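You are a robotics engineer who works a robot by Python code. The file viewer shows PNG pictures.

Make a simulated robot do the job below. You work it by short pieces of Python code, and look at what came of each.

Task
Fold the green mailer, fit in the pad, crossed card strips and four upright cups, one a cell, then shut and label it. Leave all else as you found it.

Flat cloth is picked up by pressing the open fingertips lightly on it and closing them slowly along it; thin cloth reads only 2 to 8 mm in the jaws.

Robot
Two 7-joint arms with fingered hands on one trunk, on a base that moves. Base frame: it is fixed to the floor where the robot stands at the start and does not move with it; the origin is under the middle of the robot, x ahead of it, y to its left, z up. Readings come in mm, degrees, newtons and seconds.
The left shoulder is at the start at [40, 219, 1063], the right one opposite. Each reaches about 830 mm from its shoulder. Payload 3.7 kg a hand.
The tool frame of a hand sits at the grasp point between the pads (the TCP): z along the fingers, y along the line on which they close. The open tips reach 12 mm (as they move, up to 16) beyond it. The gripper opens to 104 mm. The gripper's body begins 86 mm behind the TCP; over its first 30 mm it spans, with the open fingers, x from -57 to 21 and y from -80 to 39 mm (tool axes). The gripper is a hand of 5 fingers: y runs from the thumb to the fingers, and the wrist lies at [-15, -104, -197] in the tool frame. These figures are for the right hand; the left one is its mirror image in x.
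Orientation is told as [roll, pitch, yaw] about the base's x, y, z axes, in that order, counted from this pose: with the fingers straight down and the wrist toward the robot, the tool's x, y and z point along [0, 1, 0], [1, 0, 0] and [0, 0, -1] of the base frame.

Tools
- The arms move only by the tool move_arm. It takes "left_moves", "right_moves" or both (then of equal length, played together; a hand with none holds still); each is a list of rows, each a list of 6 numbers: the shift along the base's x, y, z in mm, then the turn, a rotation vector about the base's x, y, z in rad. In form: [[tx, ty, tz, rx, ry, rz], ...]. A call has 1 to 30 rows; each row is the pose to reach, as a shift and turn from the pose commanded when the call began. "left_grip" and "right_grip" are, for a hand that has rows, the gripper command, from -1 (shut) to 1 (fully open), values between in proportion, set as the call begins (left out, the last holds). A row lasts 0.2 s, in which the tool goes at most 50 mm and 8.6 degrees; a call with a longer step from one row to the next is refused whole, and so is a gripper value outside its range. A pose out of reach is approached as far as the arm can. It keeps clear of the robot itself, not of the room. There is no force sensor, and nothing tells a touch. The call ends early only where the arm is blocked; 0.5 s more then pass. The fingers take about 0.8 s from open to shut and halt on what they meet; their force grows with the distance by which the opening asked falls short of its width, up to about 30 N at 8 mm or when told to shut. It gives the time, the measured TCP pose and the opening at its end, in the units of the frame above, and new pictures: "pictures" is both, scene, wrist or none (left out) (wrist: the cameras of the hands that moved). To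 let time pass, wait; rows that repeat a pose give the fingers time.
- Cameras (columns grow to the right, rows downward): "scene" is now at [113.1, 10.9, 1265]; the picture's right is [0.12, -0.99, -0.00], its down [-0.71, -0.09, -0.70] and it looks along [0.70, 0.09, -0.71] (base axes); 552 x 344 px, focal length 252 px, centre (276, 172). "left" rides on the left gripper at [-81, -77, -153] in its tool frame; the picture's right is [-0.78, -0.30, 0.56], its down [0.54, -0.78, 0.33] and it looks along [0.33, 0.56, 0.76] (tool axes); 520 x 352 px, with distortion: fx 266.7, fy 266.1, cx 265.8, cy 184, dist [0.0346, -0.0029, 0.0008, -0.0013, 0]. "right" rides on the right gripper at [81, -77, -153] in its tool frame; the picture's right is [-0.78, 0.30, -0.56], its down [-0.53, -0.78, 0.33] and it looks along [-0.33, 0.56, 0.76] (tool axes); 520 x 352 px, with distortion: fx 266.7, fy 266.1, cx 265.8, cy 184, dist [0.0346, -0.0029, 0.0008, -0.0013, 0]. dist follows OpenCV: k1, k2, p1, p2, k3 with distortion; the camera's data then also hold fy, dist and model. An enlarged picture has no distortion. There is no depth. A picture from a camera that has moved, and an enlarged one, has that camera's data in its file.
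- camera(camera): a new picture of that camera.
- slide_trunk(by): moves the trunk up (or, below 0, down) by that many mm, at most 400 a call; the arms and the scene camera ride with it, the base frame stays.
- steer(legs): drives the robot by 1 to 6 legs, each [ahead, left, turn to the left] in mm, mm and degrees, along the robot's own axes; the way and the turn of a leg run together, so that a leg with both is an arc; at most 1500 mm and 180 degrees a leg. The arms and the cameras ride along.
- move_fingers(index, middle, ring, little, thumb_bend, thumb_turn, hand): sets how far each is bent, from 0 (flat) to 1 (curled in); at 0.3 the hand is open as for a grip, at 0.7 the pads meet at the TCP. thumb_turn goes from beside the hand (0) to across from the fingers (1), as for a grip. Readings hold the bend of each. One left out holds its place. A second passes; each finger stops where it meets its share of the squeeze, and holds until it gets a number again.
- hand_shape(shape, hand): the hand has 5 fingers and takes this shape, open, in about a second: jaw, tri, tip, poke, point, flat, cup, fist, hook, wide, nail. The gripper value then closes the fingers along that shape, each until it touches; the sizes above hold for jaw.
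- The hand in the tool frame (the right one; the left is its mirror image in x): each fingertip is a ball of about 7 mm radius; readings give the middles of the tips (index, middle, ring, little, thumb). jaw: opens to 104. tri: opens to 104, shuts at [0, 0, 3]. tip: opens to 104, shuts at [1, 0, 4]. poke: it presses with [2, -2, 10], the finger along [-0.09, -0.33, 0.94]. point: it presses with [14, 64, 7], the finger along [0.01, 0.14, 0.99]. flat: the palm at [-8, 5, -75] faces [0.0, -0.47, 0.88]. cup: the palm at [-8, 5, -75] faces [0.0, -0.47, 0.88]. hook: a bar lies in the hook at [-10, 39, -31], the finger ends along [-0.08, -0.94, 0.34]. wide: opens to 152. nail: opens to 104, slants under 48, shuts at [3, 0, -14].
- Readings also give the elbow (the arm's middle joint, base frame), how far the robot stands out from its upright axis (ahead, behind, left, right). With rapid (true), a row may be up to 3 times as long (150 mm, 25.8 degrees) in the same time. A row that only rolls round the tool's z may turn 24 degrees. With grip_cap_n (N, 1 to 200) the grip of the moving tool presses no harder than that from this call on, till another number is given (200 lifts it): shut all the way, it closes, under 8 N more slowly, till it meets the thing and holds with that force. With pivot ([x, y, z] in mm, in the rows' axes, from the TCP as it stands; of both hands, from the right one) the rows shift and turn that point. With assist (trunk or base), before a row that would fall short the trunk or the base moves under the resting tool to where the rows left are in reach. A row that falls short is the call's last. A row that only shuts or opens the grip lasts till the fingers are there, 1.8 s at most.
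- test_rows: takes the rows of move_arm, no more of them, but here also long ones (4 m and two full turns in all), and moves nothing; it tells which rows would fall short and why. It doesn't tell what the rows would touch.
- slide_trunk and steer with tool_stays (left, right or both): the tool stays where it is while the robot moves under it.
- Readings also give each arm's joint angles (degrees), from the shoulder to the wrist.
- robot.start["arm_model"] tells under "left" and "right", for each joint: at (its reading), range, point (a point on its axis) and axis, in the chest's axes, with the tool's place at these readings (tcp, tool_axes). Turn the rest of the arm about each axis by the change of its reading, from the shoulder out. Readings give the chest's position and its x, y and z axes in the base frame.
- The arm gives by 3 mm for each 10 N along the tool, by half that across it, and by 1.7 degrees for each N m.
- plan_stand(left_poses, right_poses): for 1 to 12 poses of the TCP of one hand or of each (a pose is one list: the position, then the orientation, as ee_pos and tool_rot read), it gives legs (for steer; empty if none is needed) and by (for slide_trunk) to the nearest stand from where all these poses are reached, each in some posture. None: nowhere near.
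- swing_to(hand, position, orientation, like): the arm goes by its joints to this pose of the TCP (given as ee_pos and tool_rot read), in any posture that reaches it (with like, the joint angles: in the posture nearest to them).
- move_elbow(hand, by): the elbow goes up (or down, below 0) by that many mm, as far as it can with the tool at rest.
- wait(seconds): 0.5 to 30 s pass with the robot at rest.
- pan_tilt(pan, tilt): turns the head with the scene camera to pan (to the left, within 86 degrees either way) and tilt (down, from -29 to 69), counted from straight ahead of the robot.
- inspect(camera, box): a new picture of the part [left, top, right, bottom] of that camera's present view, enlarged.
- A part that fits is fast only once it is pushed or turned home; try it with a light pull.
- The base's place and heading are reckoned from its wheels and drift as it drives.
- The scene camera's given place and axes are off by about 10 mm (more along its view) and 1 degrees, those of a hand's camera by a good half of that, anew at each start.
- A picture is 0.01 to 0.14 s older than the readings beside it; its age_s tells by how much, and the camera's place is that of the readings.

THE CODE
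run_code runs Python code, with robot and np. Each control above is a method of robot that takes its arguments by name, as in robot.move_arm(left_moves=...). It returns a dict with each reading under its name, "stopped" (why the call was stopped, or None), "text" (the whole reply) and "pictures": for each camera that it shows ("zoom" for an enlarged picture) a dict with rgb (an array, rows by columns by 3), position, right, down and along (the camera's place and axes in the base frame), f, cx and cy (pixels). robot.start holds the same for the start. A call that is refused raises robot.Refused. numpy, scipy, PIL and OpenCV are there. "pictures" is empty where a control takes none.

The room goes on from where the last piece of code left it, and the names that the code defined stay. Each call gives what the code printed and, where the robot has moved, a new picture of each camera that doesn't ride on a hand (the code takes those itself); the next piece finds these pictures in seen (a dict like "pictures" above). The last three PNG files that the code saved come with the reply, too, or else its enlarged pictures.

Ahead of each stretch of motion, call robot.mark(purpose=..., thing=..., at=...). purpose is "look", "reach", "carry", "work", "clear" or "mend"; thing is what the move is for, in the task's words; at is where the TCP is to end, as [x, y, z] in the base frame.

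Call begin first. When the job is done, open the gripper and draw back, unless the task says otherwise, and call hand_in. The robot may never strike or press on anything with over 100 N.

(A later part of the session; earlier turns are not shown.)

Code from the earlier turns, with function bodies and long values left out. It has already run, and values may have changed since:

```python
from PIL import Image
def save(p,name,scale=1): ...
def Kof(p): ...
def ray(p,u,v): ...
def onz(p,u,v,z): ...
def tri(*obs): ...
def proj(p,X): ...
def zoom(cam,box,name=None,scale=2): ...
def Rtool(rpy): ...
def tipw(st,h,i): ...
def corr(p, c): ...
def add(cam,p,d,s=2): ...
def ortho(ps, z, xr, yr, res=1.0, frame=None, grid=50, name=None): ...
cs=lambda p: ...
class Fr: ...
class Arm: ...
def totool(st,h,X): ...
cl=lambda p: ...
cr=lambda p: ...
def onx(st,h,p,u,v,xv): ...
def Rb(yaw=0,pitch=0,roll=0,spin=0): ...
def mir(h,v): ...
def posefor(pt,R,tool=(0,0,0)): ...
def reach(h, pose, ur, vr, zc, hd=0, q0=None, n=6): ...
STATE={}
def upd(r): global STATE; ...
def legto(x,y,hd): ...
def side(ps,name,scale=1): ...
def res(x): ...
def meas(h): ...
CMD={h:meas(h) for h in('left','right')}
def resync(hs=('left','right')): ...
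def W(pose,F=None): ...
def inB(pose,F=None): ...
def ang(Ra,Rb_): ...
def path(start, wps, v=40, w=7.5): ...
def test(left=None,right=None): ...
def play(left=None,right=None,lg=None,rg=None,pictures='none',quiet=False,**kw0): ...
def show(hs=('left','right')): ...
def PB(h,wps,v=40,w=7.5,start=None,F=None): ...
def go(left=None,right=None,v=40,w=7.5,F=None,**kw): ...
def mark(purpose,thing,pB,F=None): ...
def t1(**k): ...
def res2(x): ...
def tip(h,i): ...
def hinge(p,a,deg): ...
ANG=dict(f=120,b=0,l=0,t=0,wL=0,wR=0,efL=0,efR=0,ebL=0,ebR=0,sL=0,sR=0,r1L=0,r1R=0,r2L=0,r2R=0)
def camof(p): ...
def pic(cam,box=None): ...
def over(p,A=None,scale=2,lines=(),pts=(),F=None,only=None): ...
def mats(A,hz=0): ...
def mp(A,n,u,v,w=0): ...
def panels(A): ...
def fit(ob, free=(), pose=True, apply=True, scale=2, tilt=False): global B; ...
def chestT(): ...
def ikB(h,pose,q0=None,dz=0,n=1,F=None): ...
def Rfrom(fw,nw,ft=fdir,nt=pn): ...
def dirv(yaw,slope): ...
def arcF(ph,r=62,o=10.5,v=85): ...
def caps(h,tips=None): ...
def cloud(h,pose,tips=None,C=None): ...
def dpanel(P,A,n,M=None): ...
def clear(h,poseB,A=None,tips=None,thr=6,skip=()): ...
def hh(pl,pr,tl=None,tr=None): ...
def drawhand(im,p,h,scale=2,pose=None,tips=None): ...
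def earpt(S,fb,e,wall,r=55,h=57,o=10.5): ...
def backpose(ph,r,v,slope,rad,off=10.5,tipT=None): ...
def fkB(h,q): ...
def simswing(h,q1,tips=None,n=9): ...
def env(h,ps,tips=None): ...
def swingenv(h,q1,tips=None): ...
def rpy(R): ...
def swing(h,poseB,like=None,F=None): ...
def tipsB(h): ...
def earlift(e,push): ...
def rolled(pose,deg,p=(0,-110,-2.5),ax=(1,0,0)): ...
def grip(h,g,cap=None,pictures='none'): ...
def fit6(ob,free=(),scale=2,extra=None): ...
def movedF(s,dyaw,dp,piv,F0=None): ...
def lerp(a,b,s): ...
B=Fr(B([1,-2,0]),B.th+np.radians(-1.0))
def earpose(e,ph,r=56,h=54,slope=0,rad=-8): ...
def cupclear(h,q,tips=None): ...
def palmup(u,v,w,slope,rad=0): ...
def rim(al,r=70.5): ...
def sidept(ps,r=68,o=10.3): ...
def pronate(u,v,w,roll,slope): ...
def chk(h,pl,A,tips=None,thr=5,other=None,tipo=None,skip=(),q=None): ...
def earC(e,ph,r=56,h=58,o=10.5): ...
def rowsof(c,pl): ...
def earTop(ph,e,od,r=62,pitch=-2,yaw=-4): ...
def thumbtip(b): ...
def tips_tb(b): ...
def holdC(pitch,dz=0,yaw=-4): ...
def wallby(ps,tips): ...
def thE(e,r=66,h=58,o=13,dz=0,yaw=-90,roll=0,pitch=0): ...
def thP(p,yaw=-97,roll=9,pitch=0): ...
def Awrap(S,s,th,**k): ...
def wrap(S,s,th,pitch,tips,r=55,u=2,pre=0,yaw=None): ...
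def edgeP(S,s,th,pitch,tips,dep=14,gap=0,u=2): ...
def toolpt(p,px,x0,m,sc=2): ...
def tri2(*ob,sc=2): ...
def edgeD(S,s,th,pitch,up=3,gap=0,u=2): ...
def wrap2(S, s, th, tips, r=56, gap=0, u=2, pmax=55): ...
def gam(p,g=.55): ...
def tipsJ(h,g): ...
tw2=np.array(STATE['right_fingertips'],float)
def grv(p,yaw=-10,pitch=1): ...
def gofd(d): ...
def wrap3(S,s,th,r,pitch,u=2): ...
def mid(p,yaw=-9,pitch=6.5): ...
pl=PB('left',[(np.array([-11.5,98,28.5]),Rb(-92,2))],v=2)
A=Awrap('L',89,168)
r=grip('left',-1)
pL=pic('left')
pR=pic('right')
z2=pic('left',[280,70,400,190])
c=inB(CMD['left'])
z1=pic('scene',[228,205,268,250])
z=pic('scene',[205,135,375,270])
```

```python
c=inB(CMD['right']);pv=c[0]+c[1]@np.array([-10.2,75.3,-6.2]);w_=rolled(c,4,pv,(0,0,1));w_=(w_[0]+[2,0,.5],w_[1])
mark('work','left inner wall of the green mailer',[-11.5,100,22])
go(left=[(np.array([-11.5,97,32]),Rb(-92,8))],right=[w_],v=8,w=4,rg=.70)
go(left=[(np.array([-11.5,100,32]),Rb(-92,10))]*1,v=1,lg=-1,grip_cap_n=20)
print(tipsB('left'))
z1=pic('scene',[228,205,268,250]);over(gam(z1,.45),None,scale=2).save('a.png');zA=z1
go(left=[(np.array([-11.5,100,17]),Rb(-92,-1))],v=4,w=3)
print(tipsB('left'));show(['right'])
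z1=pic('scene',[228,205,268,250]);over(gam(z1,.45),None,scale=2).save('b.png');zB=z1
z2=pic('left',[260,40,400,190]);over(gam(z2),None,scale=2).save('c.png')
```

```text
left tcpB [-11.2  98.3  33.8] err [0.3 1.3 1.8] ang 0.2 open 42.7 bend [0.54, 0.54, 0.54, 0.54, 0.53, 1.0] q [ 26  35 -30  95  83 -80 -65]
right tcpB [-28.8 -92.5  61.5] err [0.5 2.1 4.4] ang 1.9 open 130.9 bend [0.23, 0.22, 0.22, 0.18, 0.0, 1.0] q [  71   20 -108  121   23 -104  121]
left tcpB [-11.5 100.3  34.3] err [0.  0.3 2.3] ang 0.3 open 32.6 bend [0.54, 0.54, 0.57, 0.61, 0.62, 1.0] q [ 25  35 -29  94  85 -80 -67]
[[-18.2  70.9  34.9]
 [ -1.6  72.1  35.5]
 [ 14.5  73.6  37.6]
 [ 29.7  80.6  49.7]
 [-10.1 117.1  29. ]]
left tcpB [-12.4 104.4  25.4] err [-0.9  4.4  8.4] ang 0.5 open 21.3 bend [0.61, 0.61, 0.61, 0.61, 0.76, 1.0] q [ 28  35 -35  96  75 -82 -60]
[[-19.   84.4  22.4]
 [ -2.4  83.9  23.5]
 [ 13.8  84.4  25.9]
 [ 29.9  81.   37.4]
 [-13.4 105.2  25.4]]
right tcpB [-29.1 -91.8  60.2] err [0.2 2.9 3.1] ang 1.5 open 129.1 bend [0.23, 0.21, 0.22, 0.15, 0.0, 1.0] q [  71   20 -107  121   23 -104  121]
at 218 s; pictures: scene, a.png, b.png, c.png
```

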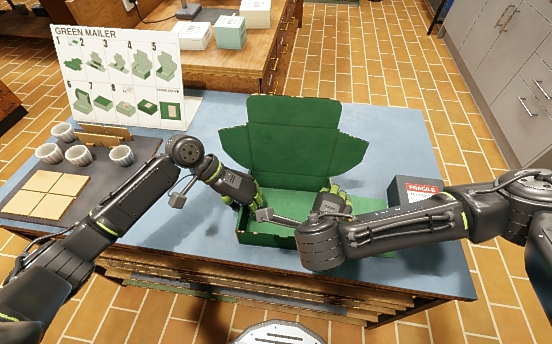

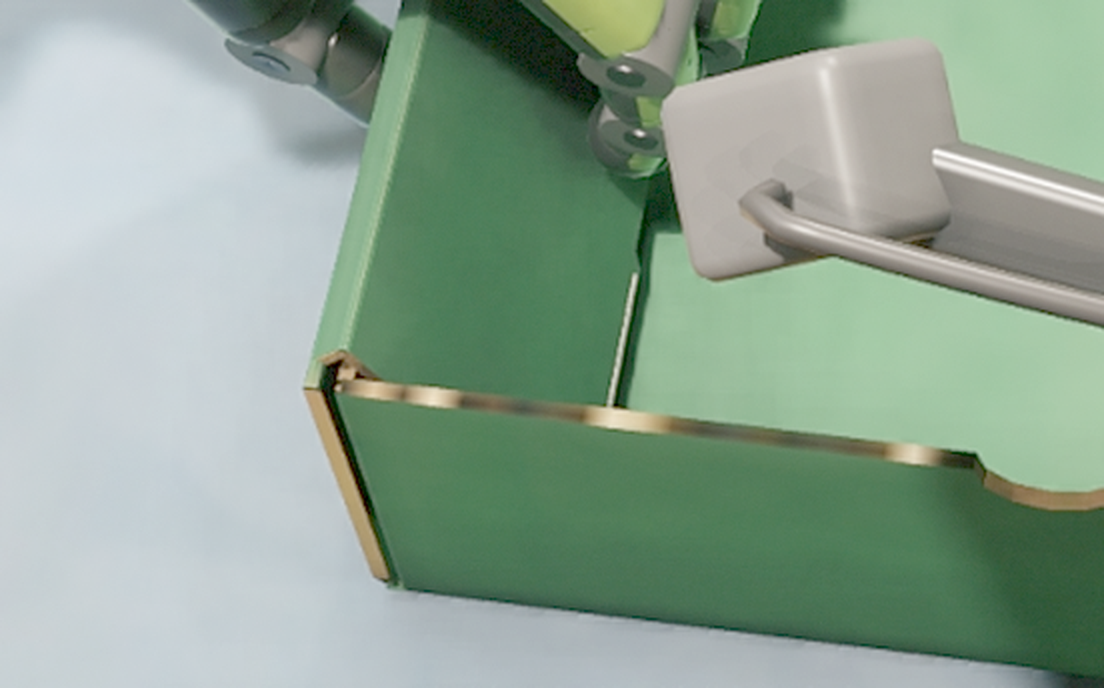

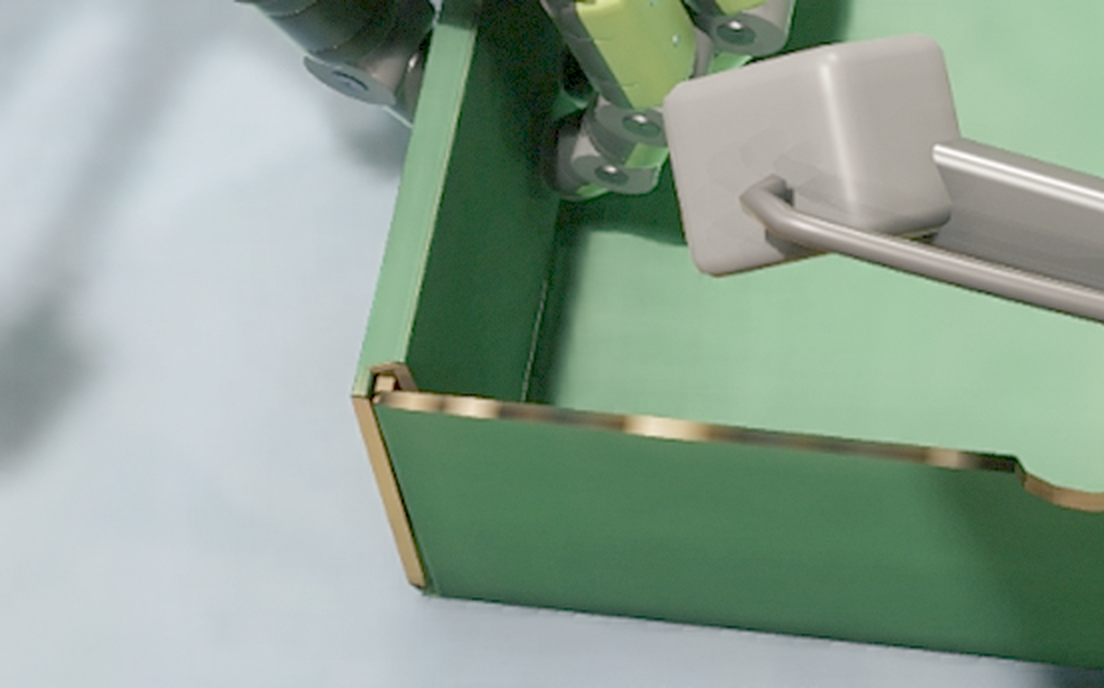

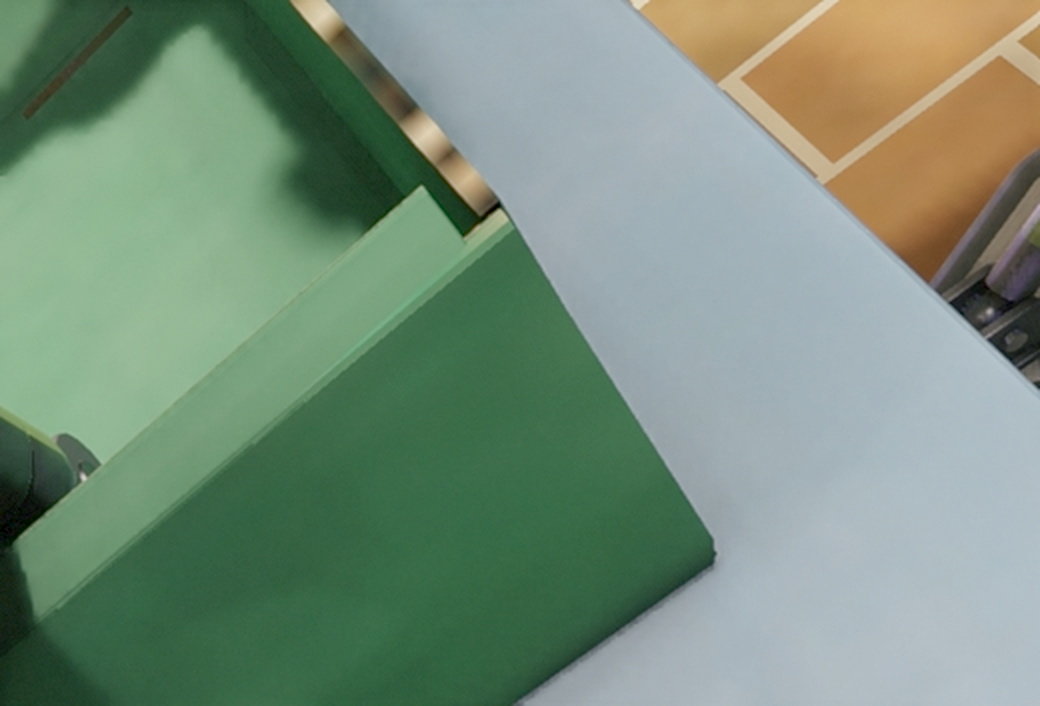

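```python
def onw(p,px,w,sc=2):
    o,d=ray(p,px[0]/sc,px[1]/sc);o=B.inv(o);d=B.R.T@d;return o+d*(w-o[2])/d[2]
def onu(p,px,u,sc=2):
    o,d=ray(p,px[0]/sc,px[1]/sc);o=B.inv(o);d=B.R.T@d;return o+d*(u-o[0])/d[0]
pR=pic('right');pL=pic('left');z=pic('scene',[205,135,375,270])
for n,px,w in [('outer bottom out',(413,587),0),('outer bottom in',(424,585),0),('front bottom',(440,597),-2.5),('front bottom r',(1000,659),-2.5),('white lo',(526,400),0),('white hi',(547,281),0),('foot',(560,205),0)]:
    print(n,onw(zB,px,w).round(1))
u0=onw(zB,(413,587),0)[0]
for n,px,du in [('outer top out',(353,397),0),('outer top in',(367,397),0),('roll top out',(374,368),4.5),('roll top in',(404,363),4.5),('roll under',(398,373),4.5),('inner',(415,390),4.5),('front top',(376,397),0)]:
    print(n,onu(zB,px,u0+du).round(1))
over(z,None,scale=2).save('a.png');over(gam(pR,.5),ANG,scale=2).save('b.png')
```

```text
outer bottom out [-86.3  96.4   0. ]
outer bottom in [-85.7  94.7   0. ]
front bottom [-86.4  92.2  -2.5]
front bottom r [-83.8   0.8  -2.5]
white lo [-52.1  85.2   0. ]
white hi [-30.4  86.3   0. ]
foot [-16.1  87.    0. ]
outer top out [-86.3  96.   73. ]
outer top in [-86.3  93.8  73.7]
roll top out [-81.8  93.8  73.9]
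roll top in [-81.8  88.9  77.1]
roll under [-81.8  90.3  73.3]
inner [-81.8  88.4  67.9]
front top [-86.3  92.4  74.1]
at 218 s; pictures: a.png, b.png
```

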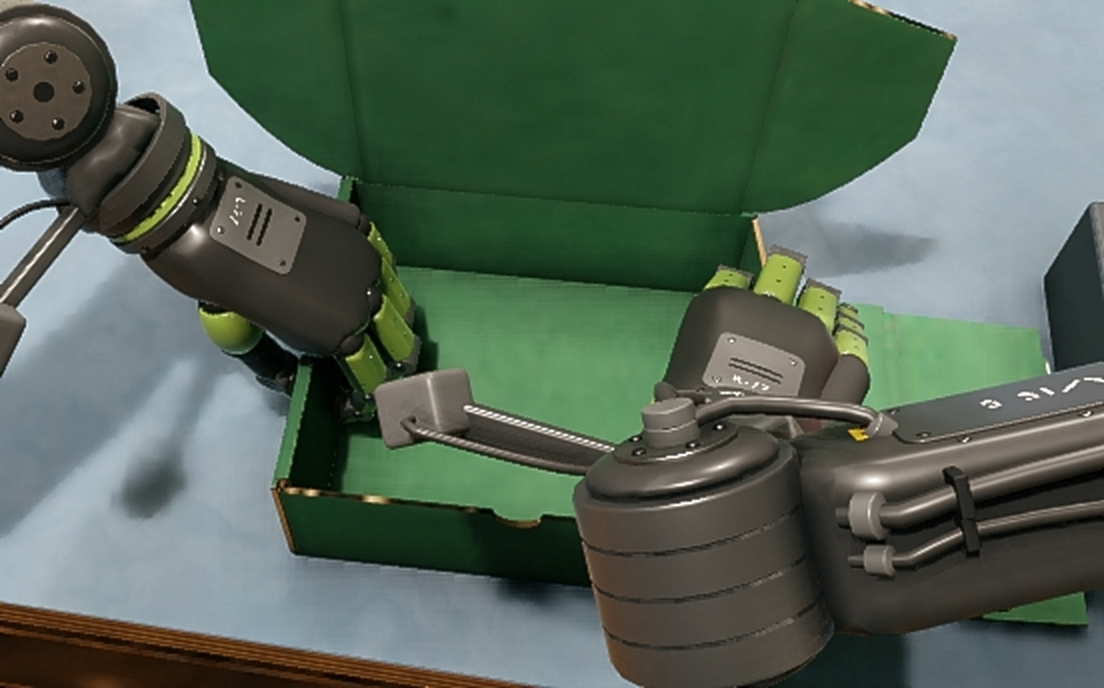

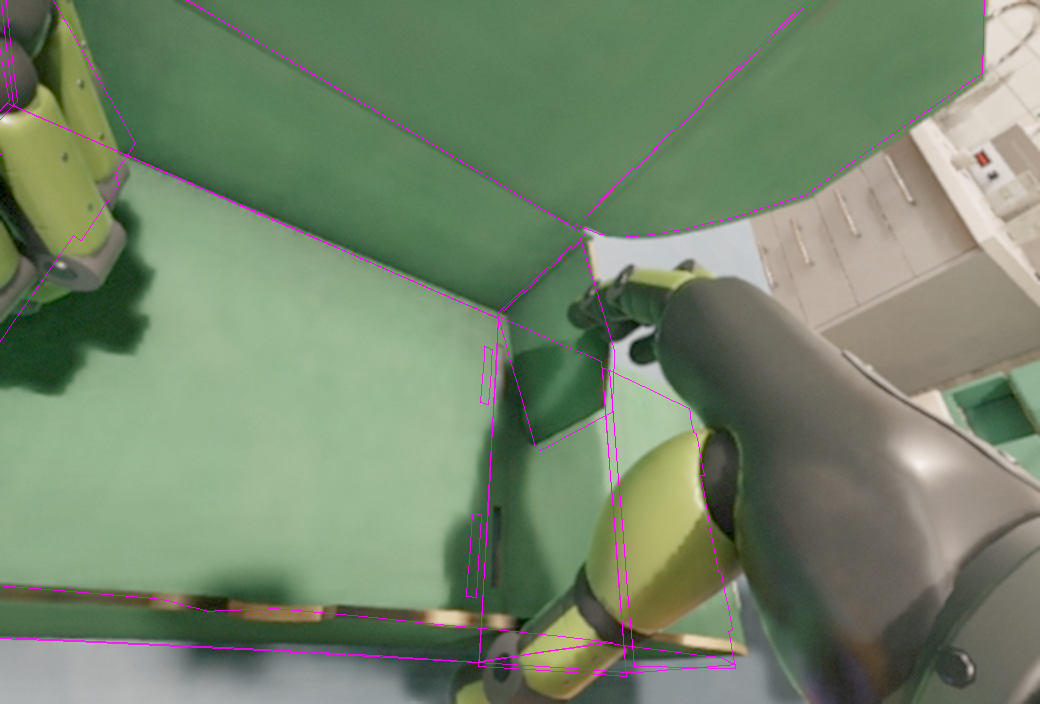

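```python
go(left=[(np.array([-12,104,23]),Rb(-91,0)),(np.array([-12,104,23.5]),Rb(-91,10))],v=4,w=2.5,lg=-1,grip_cap_n=200)
print(tipsB('left'));show(['right'])
zB=pic('scene',[228,205,268,250]);over(gam(zB,.45),None,scale=2).save('b.png')
z2=pic('left',[260,40,400,190]);over(gam(z2),None,scale=2).save('c.png')
```

```text
left tcpB [-12.7 104.4  25. ] err [-0.7  0.4  1.5] ang 0.6 open 16.6 bend [0.61, 0.62, 0.62, 0.61, 0.75, 1.0] q [ 24  36 -29  94  85 -79 -68]
[[-19.6  84.8  25.3]
 [ -2.4  84.8  25.2]
 [ 13.9  85.2  28.9]
 [ 30.   84.2  40.7]
 [-13.6 103.9  25.8]]
right tcpB [-27.1 -92.7  64.3] err [2.3 2.  7.2] ang 2.0 open 129.2 bend [0.23, 0.22, 0.22, 0.15, 0.0, 1.0] q [  71   20 -108  121   23 -104  121]
at 219 s; pictures: scene, b.png, c.png
```

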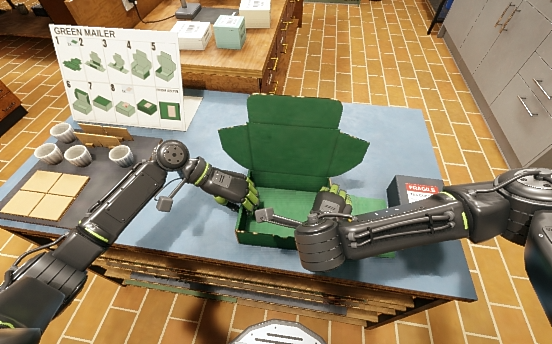

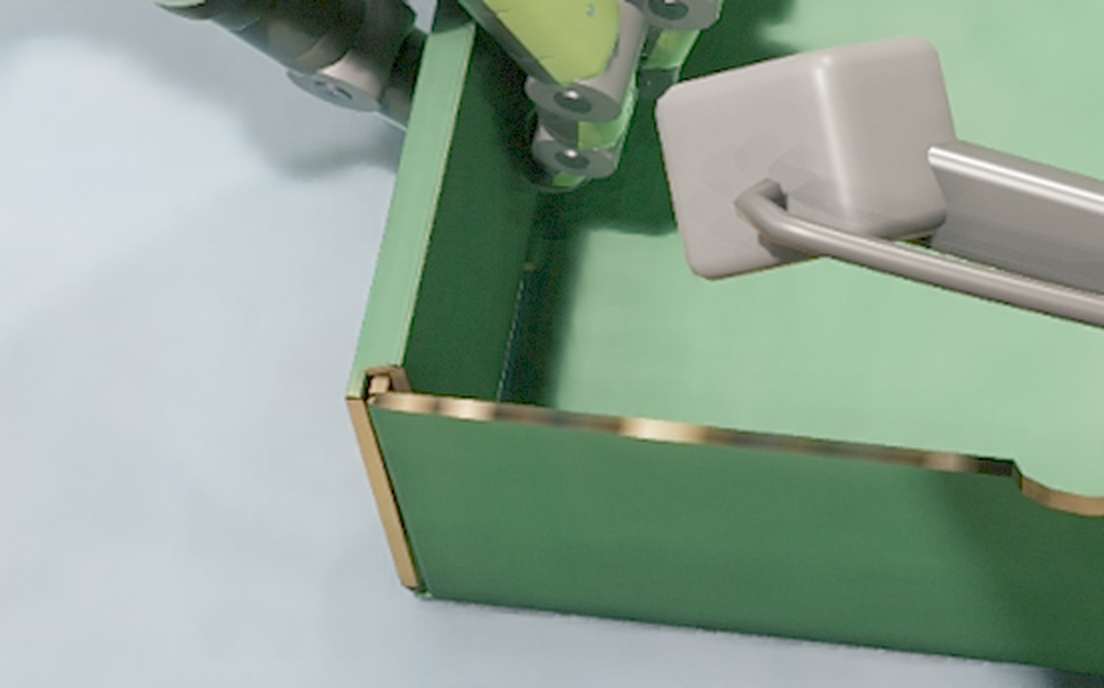

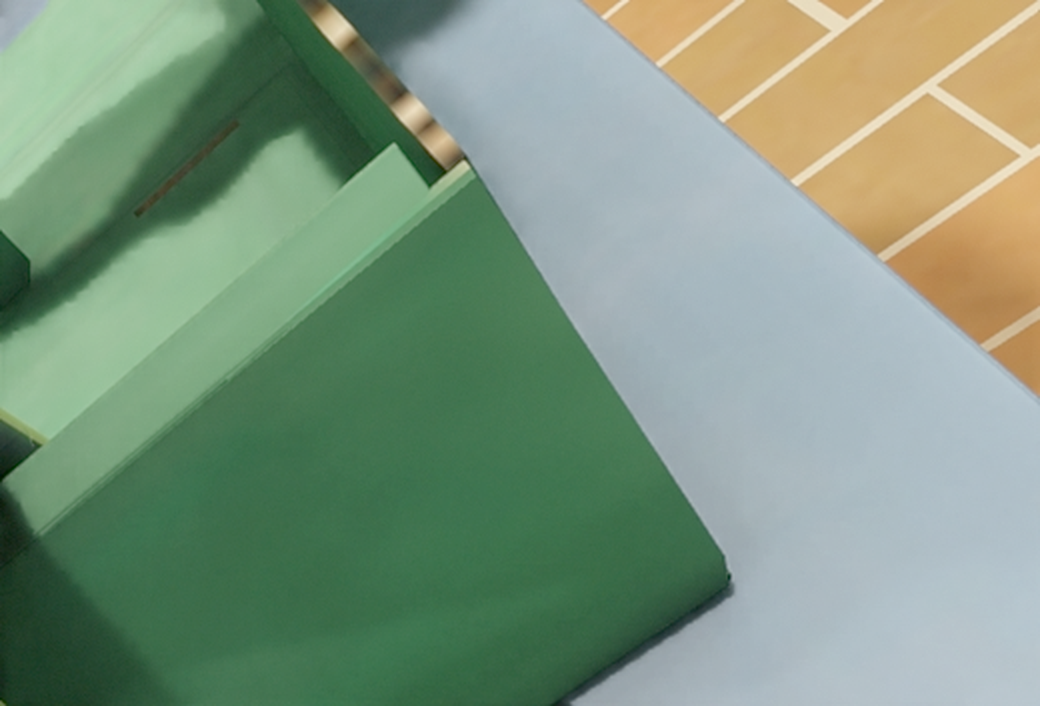

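```python
zA=zB
go(left=[(np.array([-12,104,17]),Rb(-91,-4))],v=4,w=3)
print(tipsB('left'));show(['right'])
zB=pic('scene',[228,205,268,250]);over(gam(zB,.45),None,scale=2).save('b.png')
z2=pic('left',[260,40,400,190]);over(gam(z2),None,scale=2).save('c.png')
```

```text
left tcpB [-11.7 105.6  25.2] err [0.3 1.6 8.2] ang 0.9 open 16.0 bend [0.62, 0.63, 0.63, 0.63, 0.75, 1.0] q [ 29  35 -36  98  73 -83 -57]
[[-18.   88.6  21.4]
 [ -2.2  87.1  22. ]
 [ 15.   88.4  25.4]
 [ 30.3  84.6  37.7]
 [-12.5 106.1  26. ]]
right tcpB [-28.3 -92.8  63.2] err [1.1 1.9 6.1] ang 2.0 open 127.9 bend [0.23, 0.24, 0.22, 0.15, 0.0, 1.0] q [  71   20 -108  121   23 -104  121]
at 221 s; pictures: scene, b.png, c.png
```

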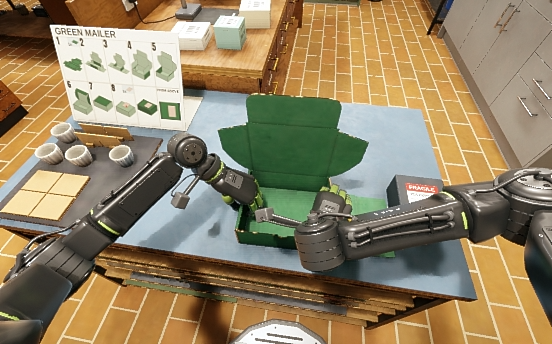

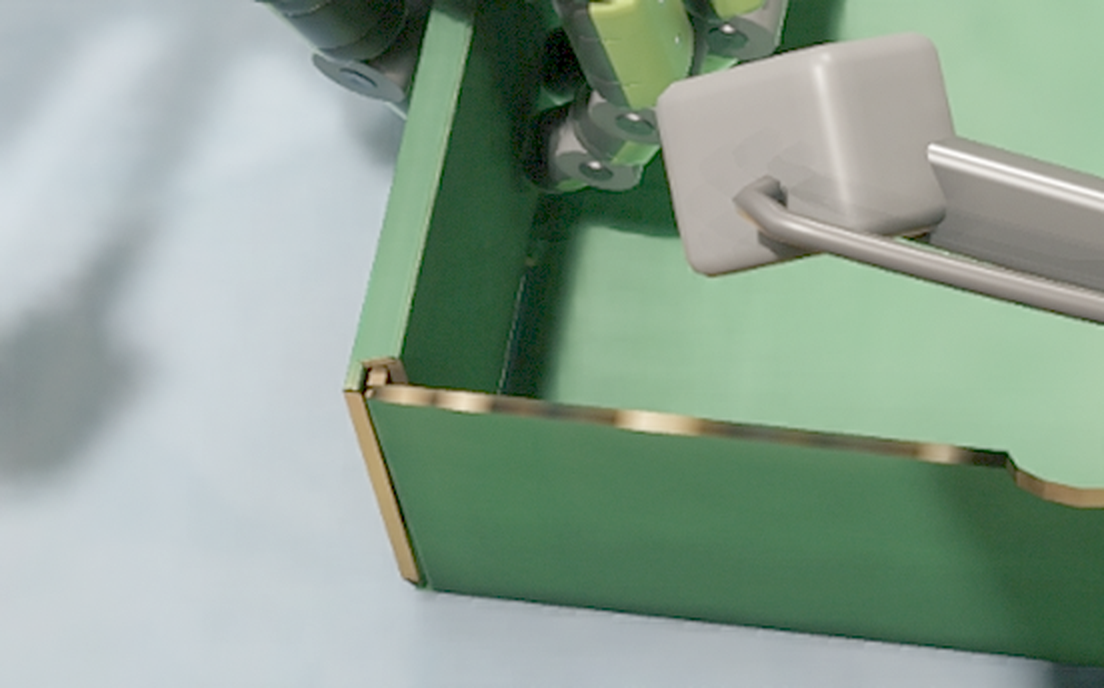

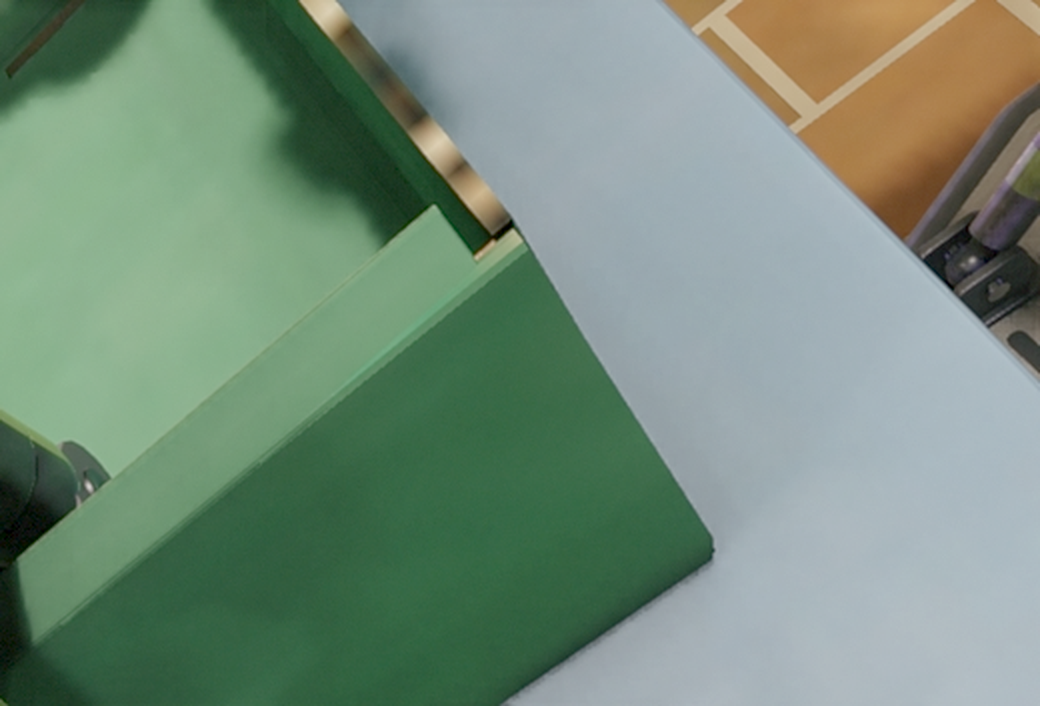

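```python
for n,a,b in [('roll in',(435,205),(398,357)),('roll out',(476,260),(362,361)),('wall out',(528,246),(344,390)),('wall in',(513,229),(359,390)),('wall bottom',(712,538),(403,578))]:
    X,e=tri((z2,a[0]/2,a[1]/2),(zB,b[0]/2,b[1]/2));print(n,B.inv(X).round(1),e)
z3=pic('left',[310,80,350,110]);over(gam(z3),None,scale=2).save('a.png')
im=Image.fromarray(np.asarray(gam(zB,.4)['rgb'])).crop((150,100,300,220)).resize((1050,840),Image.BICUBIC);im.save('b.png')
```

```text
roll in [-84.3  88.5  81.2] [1.4, 1.4]
roll out [-84.3  94.3  78.3] [1.5, 1.5]
wall out [-88.7  96.1  77.4] [1.4, 1.4]
wall in [-88.6  93.8  77.9] [1.4, 1.4]
wall bottom [-88.6  96.7   6.4] [1.2, 1.2]
at 221 s; pictures: a.png, b.png
```

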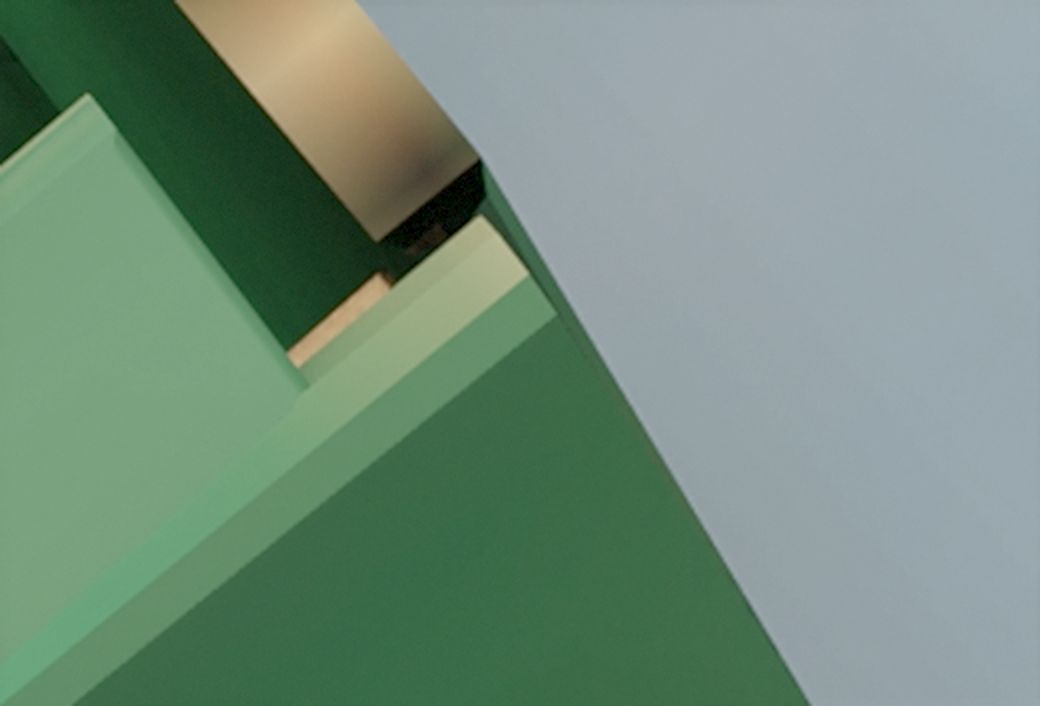

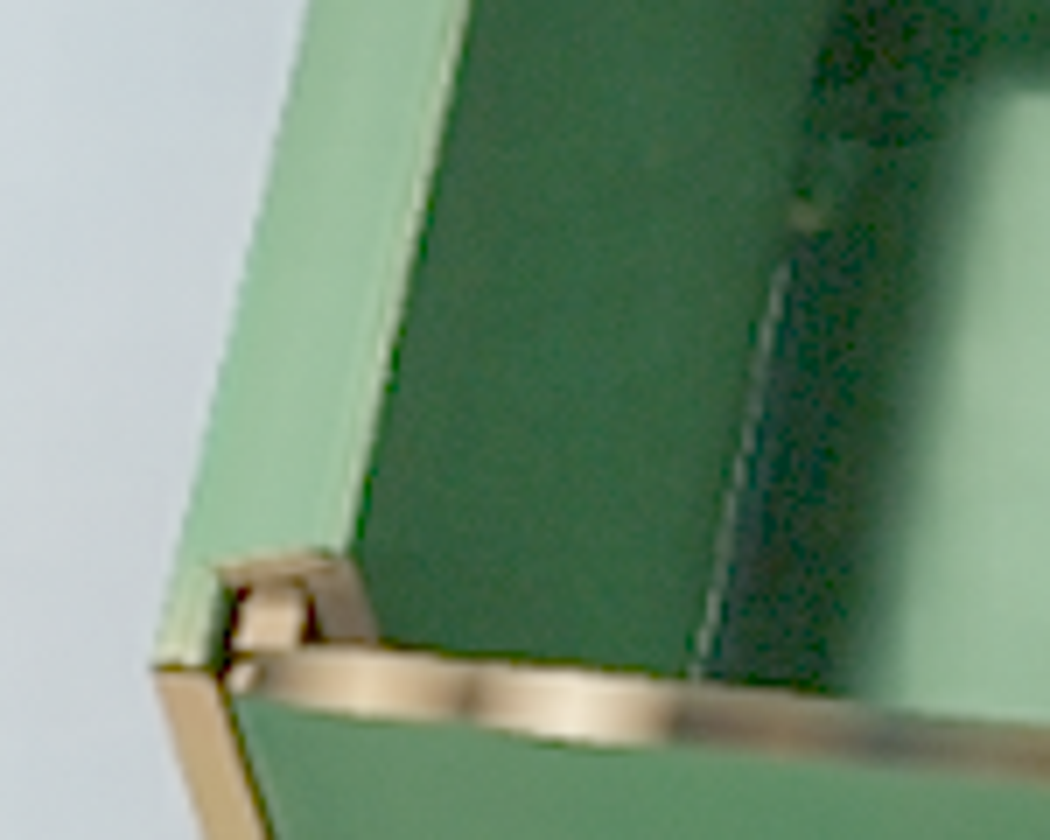

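```python
PT=np.array([14,64,7.])
def pt(p,yaw=30,pitch=0,roll=0): return posefor(p,Rb(yaw,pitch,roll),PT)
tpt=np.array([[14,63,0],[-10,0,-35],[-25,0,-38],[-38,0,-42],[-10,10,-25.]])
ml=inB(meas('left'))
for yaw in (10,25,40,55):
  for pitch in (-8,0):
    ps=pt((-62,89.5,78),yaw,pitch);q,e=ikB('right',ps);print(yaw,pitch,hh(ml,ps,None,tpt),q.round(),round(e),clear('right',ps,dict(ANG,sL=90,r1L=90,r2L=90),tpt,8))
c=inB(CMD['right'])
Ru=[(c[0]+[-2,0,30],Rb(-12,4),25),(np.array([-70,-40,125.]),Rb(5,-2))]
t1(right=PB('right',Ru))
```

```text
10 -8 palm-f0 21 [ 72.  -1. -98. 112.  42. -98. 104.] 0 ['rollL-t0 4', 'inL-t0 3']
10 0 palm-t0 23 [  71.   -3. -103.  115.   33. -101.  109.] 0 ['rollL-t0 4', 'inL-t0 3']
25 -8 palm-f0 21 [  77.    5. -101.  116.   44.  -85.   92.] 0 ['rollL-t0 4', 'inL-t0 3']
25 0 palm-t0 23 [  76.    5. -106.  120.   32.  -87.   98.] 0 ['rollL-t0 4', 'inL-t0 3']
40 -8 palm-f0 20 [  82.   10. -105.  117.   47.  -71.   78.] 0 ['rollL-t0 4', 'inL-t0 3']
40 0 palm-f0 22 [  81.   11. -110.  121.   33.  -70.   86.] 0 ['rollL-t0 5', 'inL-t0 3']
55 -8 palm-f1 16 [  89.   13. -110.  115.   54.  -55.   61.] 0 ['rollL-t0 4', 'inL-t0 3']
55 0 palm-f1 19 [  88.   16. -115.  119.   37.  -51.   73.] 0 ['rollL-t0 5', 'inL-t0 4']
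every row is in reach
at 221 s; pictures: scene
```

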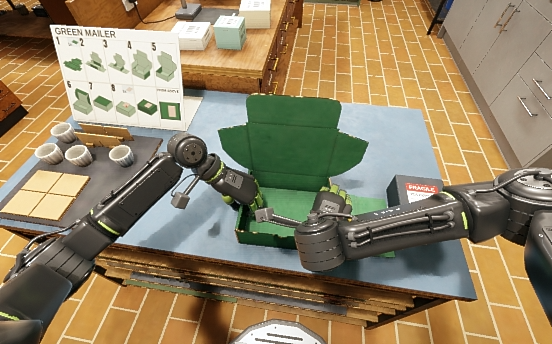

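```python
Ru=[(c[0]+[-3,0,32],Rb(-12,4),25),(np.array([-60,-65,120.]),Rb(5,2)),(np.array([-108,-12,122.]),Rb(35,-2))]
pl=PB('right',Ru);chk('right',pl,dict(ANG,sL=90,r1L=90,r2L=90,ebR=72),tw2,4,other=[meas('left')])
mark('reach','top of the left wall of the green mailer',pt((-62,89.5,90),35,-3)[0])
play(right=pl,rg=.85)
upd(robot.hand_shape(shape='point',hand='right'));print(STATE['right_fingertips'])
ps=pt((-63,89,92),35,-3);print(hh(inB(meas('left')),ps))
go(right=[(ps[0]+[-2,-12,12],ps[1]),ps+(15,)],v=30);show(['left'])
zB=pic('scene',[225,190,280,250]);z2=pic('left',[260,40,400,190]);z3=pic('right',[200,60,380,220])
tp=meas('right');pts=[tp[0]+tp[1]@PT]
over(gam(zB,.6),None,scale=2,pts=pts).save('a.png');over(gam(z2),None,scale=2,pts=pts).save('b.png');over(gam(z3),None,scale=2,pts=pts).save('c.png')
```

```text
7 [-108.  -12.  122.] 0 [] palm-t0 33 422
right 8 end q [  82.   20. -104.  131.   39.  -78.   85.]
right tcpB [-110.7  -11.4  123.3] err [-2.7  0.6  1.3] ang 0.3 open 141.5 bend [0.19, 0.2, 0.17, 0.06, 0.0, 1.0] q [  82   19 -103  132   39  -79   86]
[[14.5, 64.9, -1.3], [-9.8, -8.4, -55.6], [-24.7, -10.3, -58.6], [-36.7, -10.8, -61.0], [17.2, 34.1, -26.5]]
palm-t0 22
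right tcpB [-108.4   41.5  102.3] err [-1.3  0.4 -0. ] ang 0.3 open 0.0 bend [0.29, 1.0, 1.0, 1.0, 0.98, 0.87] q [  79    9 -104  122   38  -79   86]
left tcpB [ -8.7 103.6  23.5] err [ 3.3 -0.4  6.5] ang 0.9 open 15.4 bend [0.63, 0.63, 0.64, 0.64, 0.74, 1.0] q [ 29  35 -36  97  72 -82 -57]
at 226 s; pictures: scene, a.png, b.png, c.png
```

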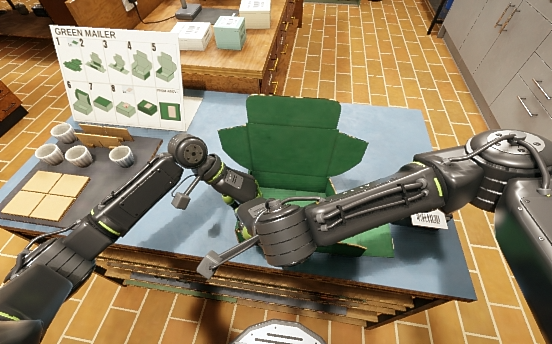

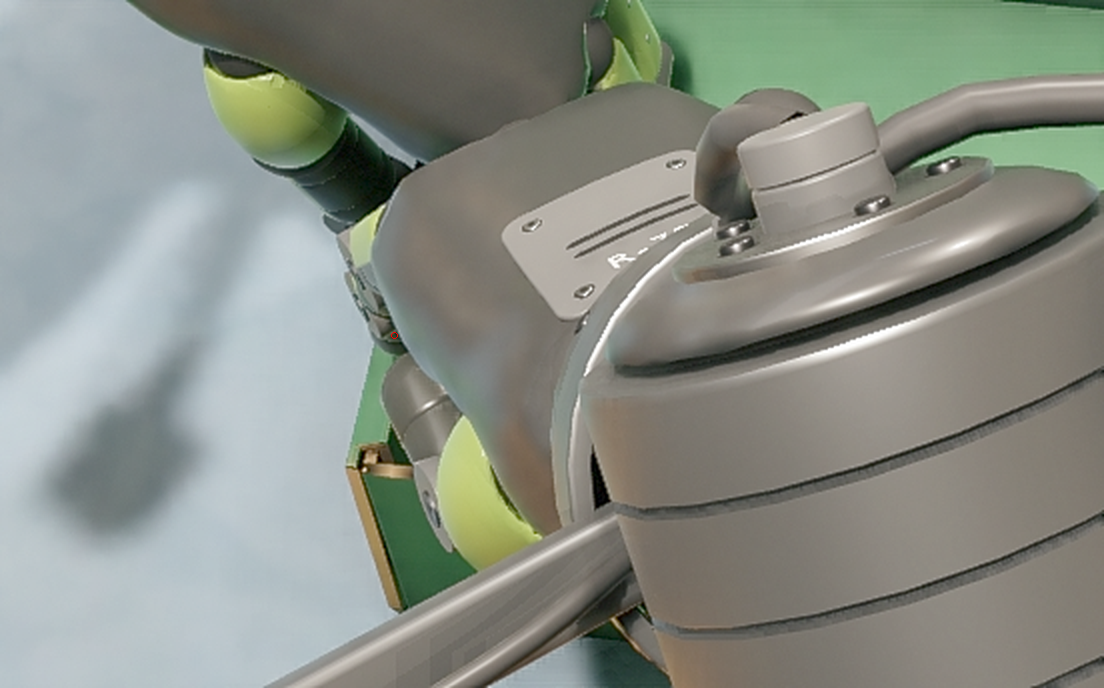

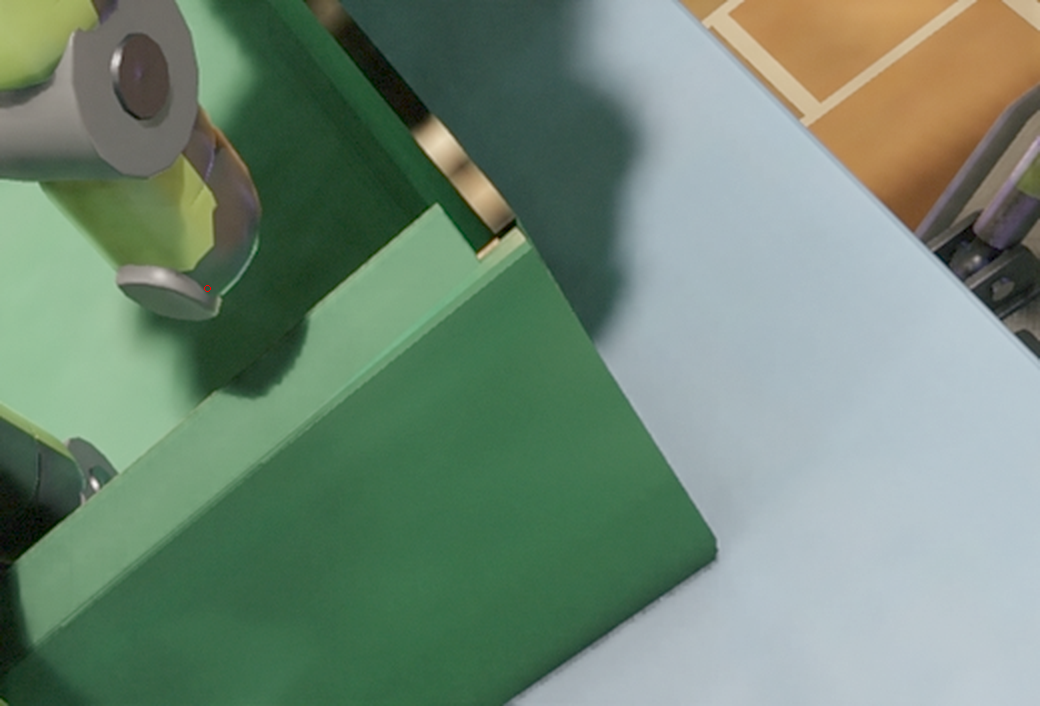

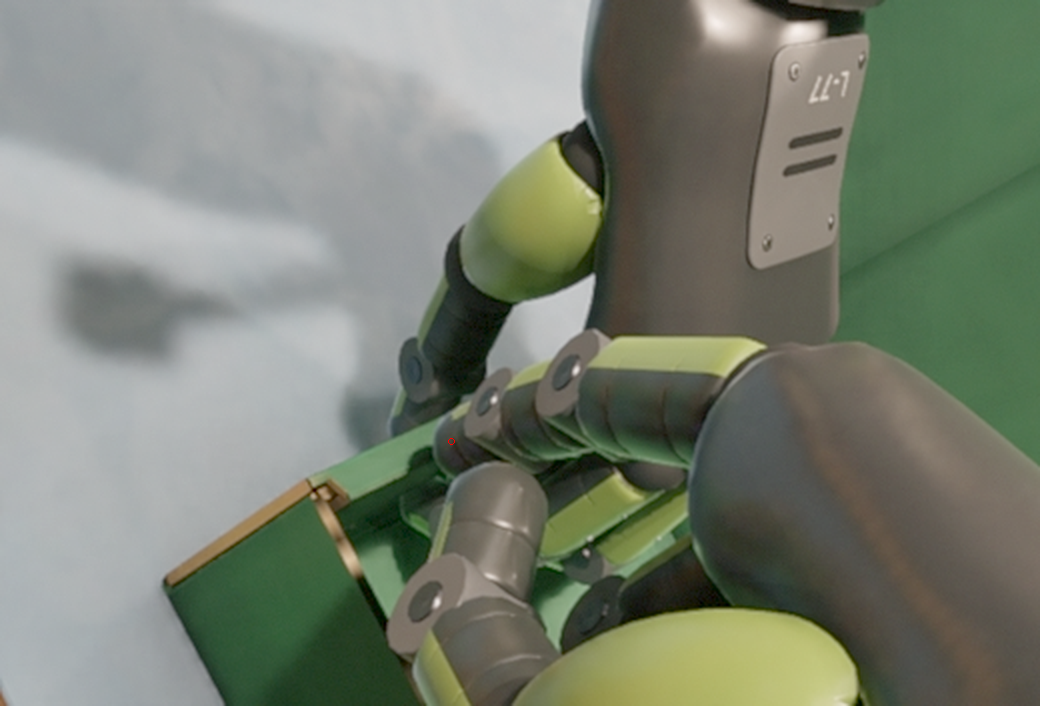

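```python
ps=pt((-63,90.2,66),35,-3)
mark('work','top of the left wall of the green mailer',ps[0])
go(right=[ps],v=6);show(['left']);print(STATE['right_fingertips'][0],tipsB('right')[0],tipsB('left'))
zB=pic('scene',[228,205,268,250]);z2=pic('left',[260,40,400,190]);z3=pic('right',[220,120,320,200])
over(gam(zB,.6),None,scale=2).save('a.png');over(gam(z2),None,scale=2).save('b.png');over(gam(z3),None,scale=2).save('c.png')
```

```text
right tcpB [-110.1   46.4   85.9] err [-3.1  4.1  9.6] ang 2.7 open 0.0 bend [0.26, 1.0, 1.0, 1.0, 0.98, 0.87] q [  77   10 -106  121   33  -77   88]
left tcpB [ -8.9 104.7  24.8] err [3.1 0.7 7.8] ang 0.9 open 14.0 bend [0.64, 0.64, 0.66, 0.64, 0.73, 1.0] q [ 29  35 -36  98  72 -83 -57]
[16.3, 66.1, -1.5] [-65.7  98.   87.1] [[-16.7  87.5  21.9]
 [  1.1  87.9  22.3]
 [ 18.   88.6  25.9]
 [ 32.   86.   37.1]
 [-10.1 107.   23.4]]
at 228 s; pictures: scene, a.png, b.png, c.png
```

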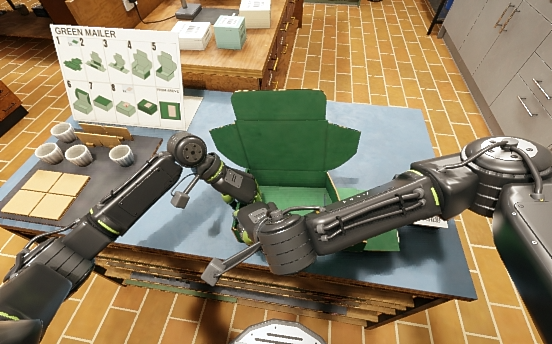

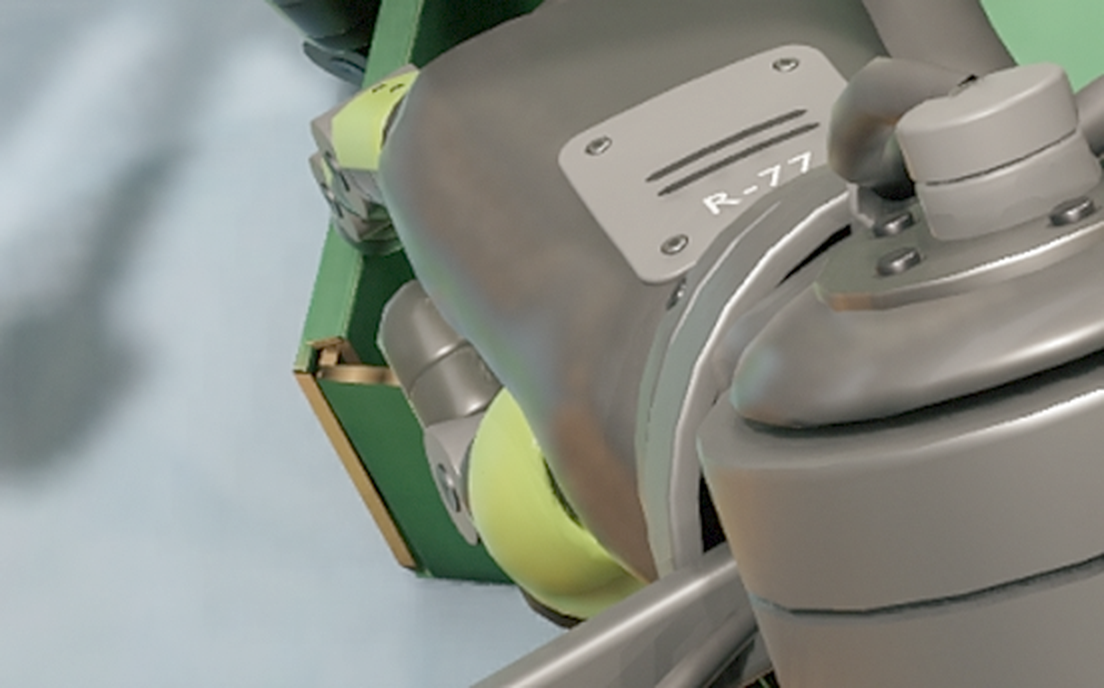

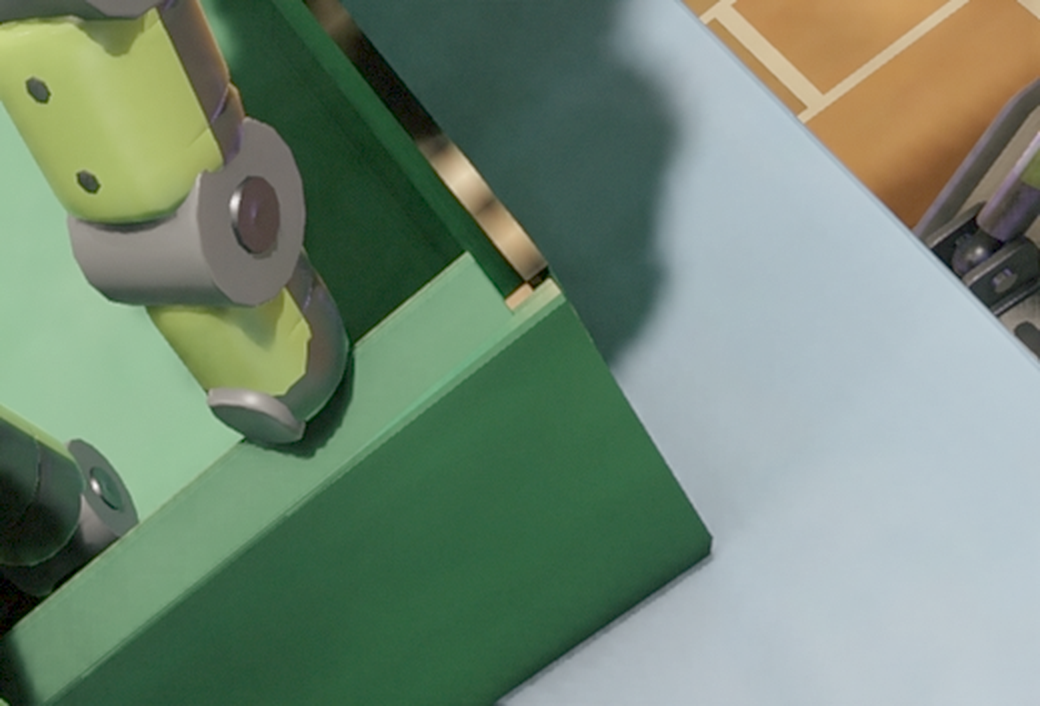

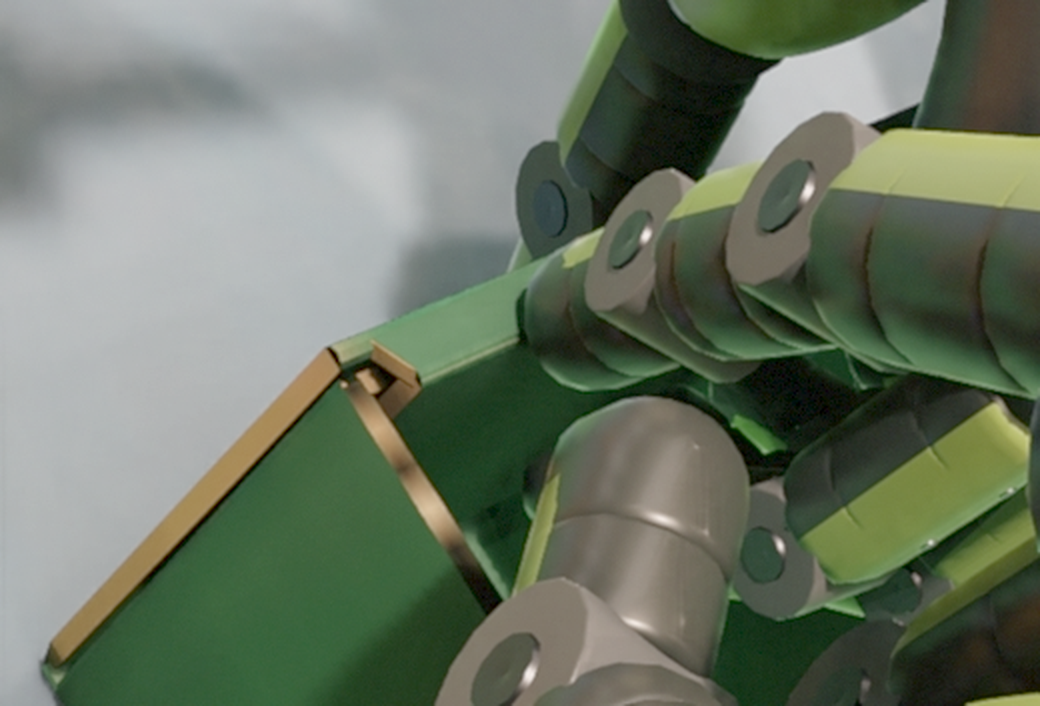

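```python
ps=pt((-61,82.5,65),35,-3)
go(right=[ps],v=4)
z3=pic('right',[220,120,320,200]);over(gam(z3),None,scale=2).save('a.png')
go(left=[inB(CMD['left'])],lg=-1,grip_cap_n=13)
ps=pt((-60.5,80.5,60),35,-3)
go(right=[ps],v=3);show(['left']);print(STATE['right_fingertips'][0],tipsB('right')[0],tipsB('left'))
z2=pic('left',[260,40,400,190]);z3=pic('right',[220,120,320,200])
over(gam(z2),None,scale=2).save('b.png');over(gam(z3),None,scale=2).save('c.png')
```

```text
right tcpB [-106.2   38.8   86.8] err [-1.1  4.2 11.5] ang 3.1 open 0.0 bend [0.28, 1.0, 1.0, 1.0, 0.98, 0.87] q [  77   11 -106  122   32  -77   88]
left tcpB [-10.5 104.1  24.6] err [1.5 0.1 7.6] ang 0.8 open 15.3 bend [0.63, 0.63, 0.64, 0.64, 0.74, 1.0] q [ 29  35 -36  98  72 -82 -57]
right tcpB [-106.4   39.7   82.8] err [-1.9  7.1 12.5] ang 3.9 open 96.0 bend [0.29, 1.0, 1.0, 1.0, 0.98, 0.87] q [  77   11 -107  122   30  -76   88]
left tcpB [ -9.9 103.4  22.2] err [ 2.1 -0.6  5.2] ang 0.7 open 16.4 bend [0.63, 0.63, 0.63, 0.63, 0.74, 1.0] q [ 29  35 -36  97  72 -82 -57]
[13.7, 63.0, -0.1] [-63.3  87.6  83.9] [[-16.4  85.5  18.7]
 [  0.5  85.2  19.1]
 [ 17.   85.8  22.9]
 [ 31.6  83.8  33.6]
 [ -9.7 105.   20.6]]
at 230 s; pictures: scene, a.png, b.png, c.png
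```

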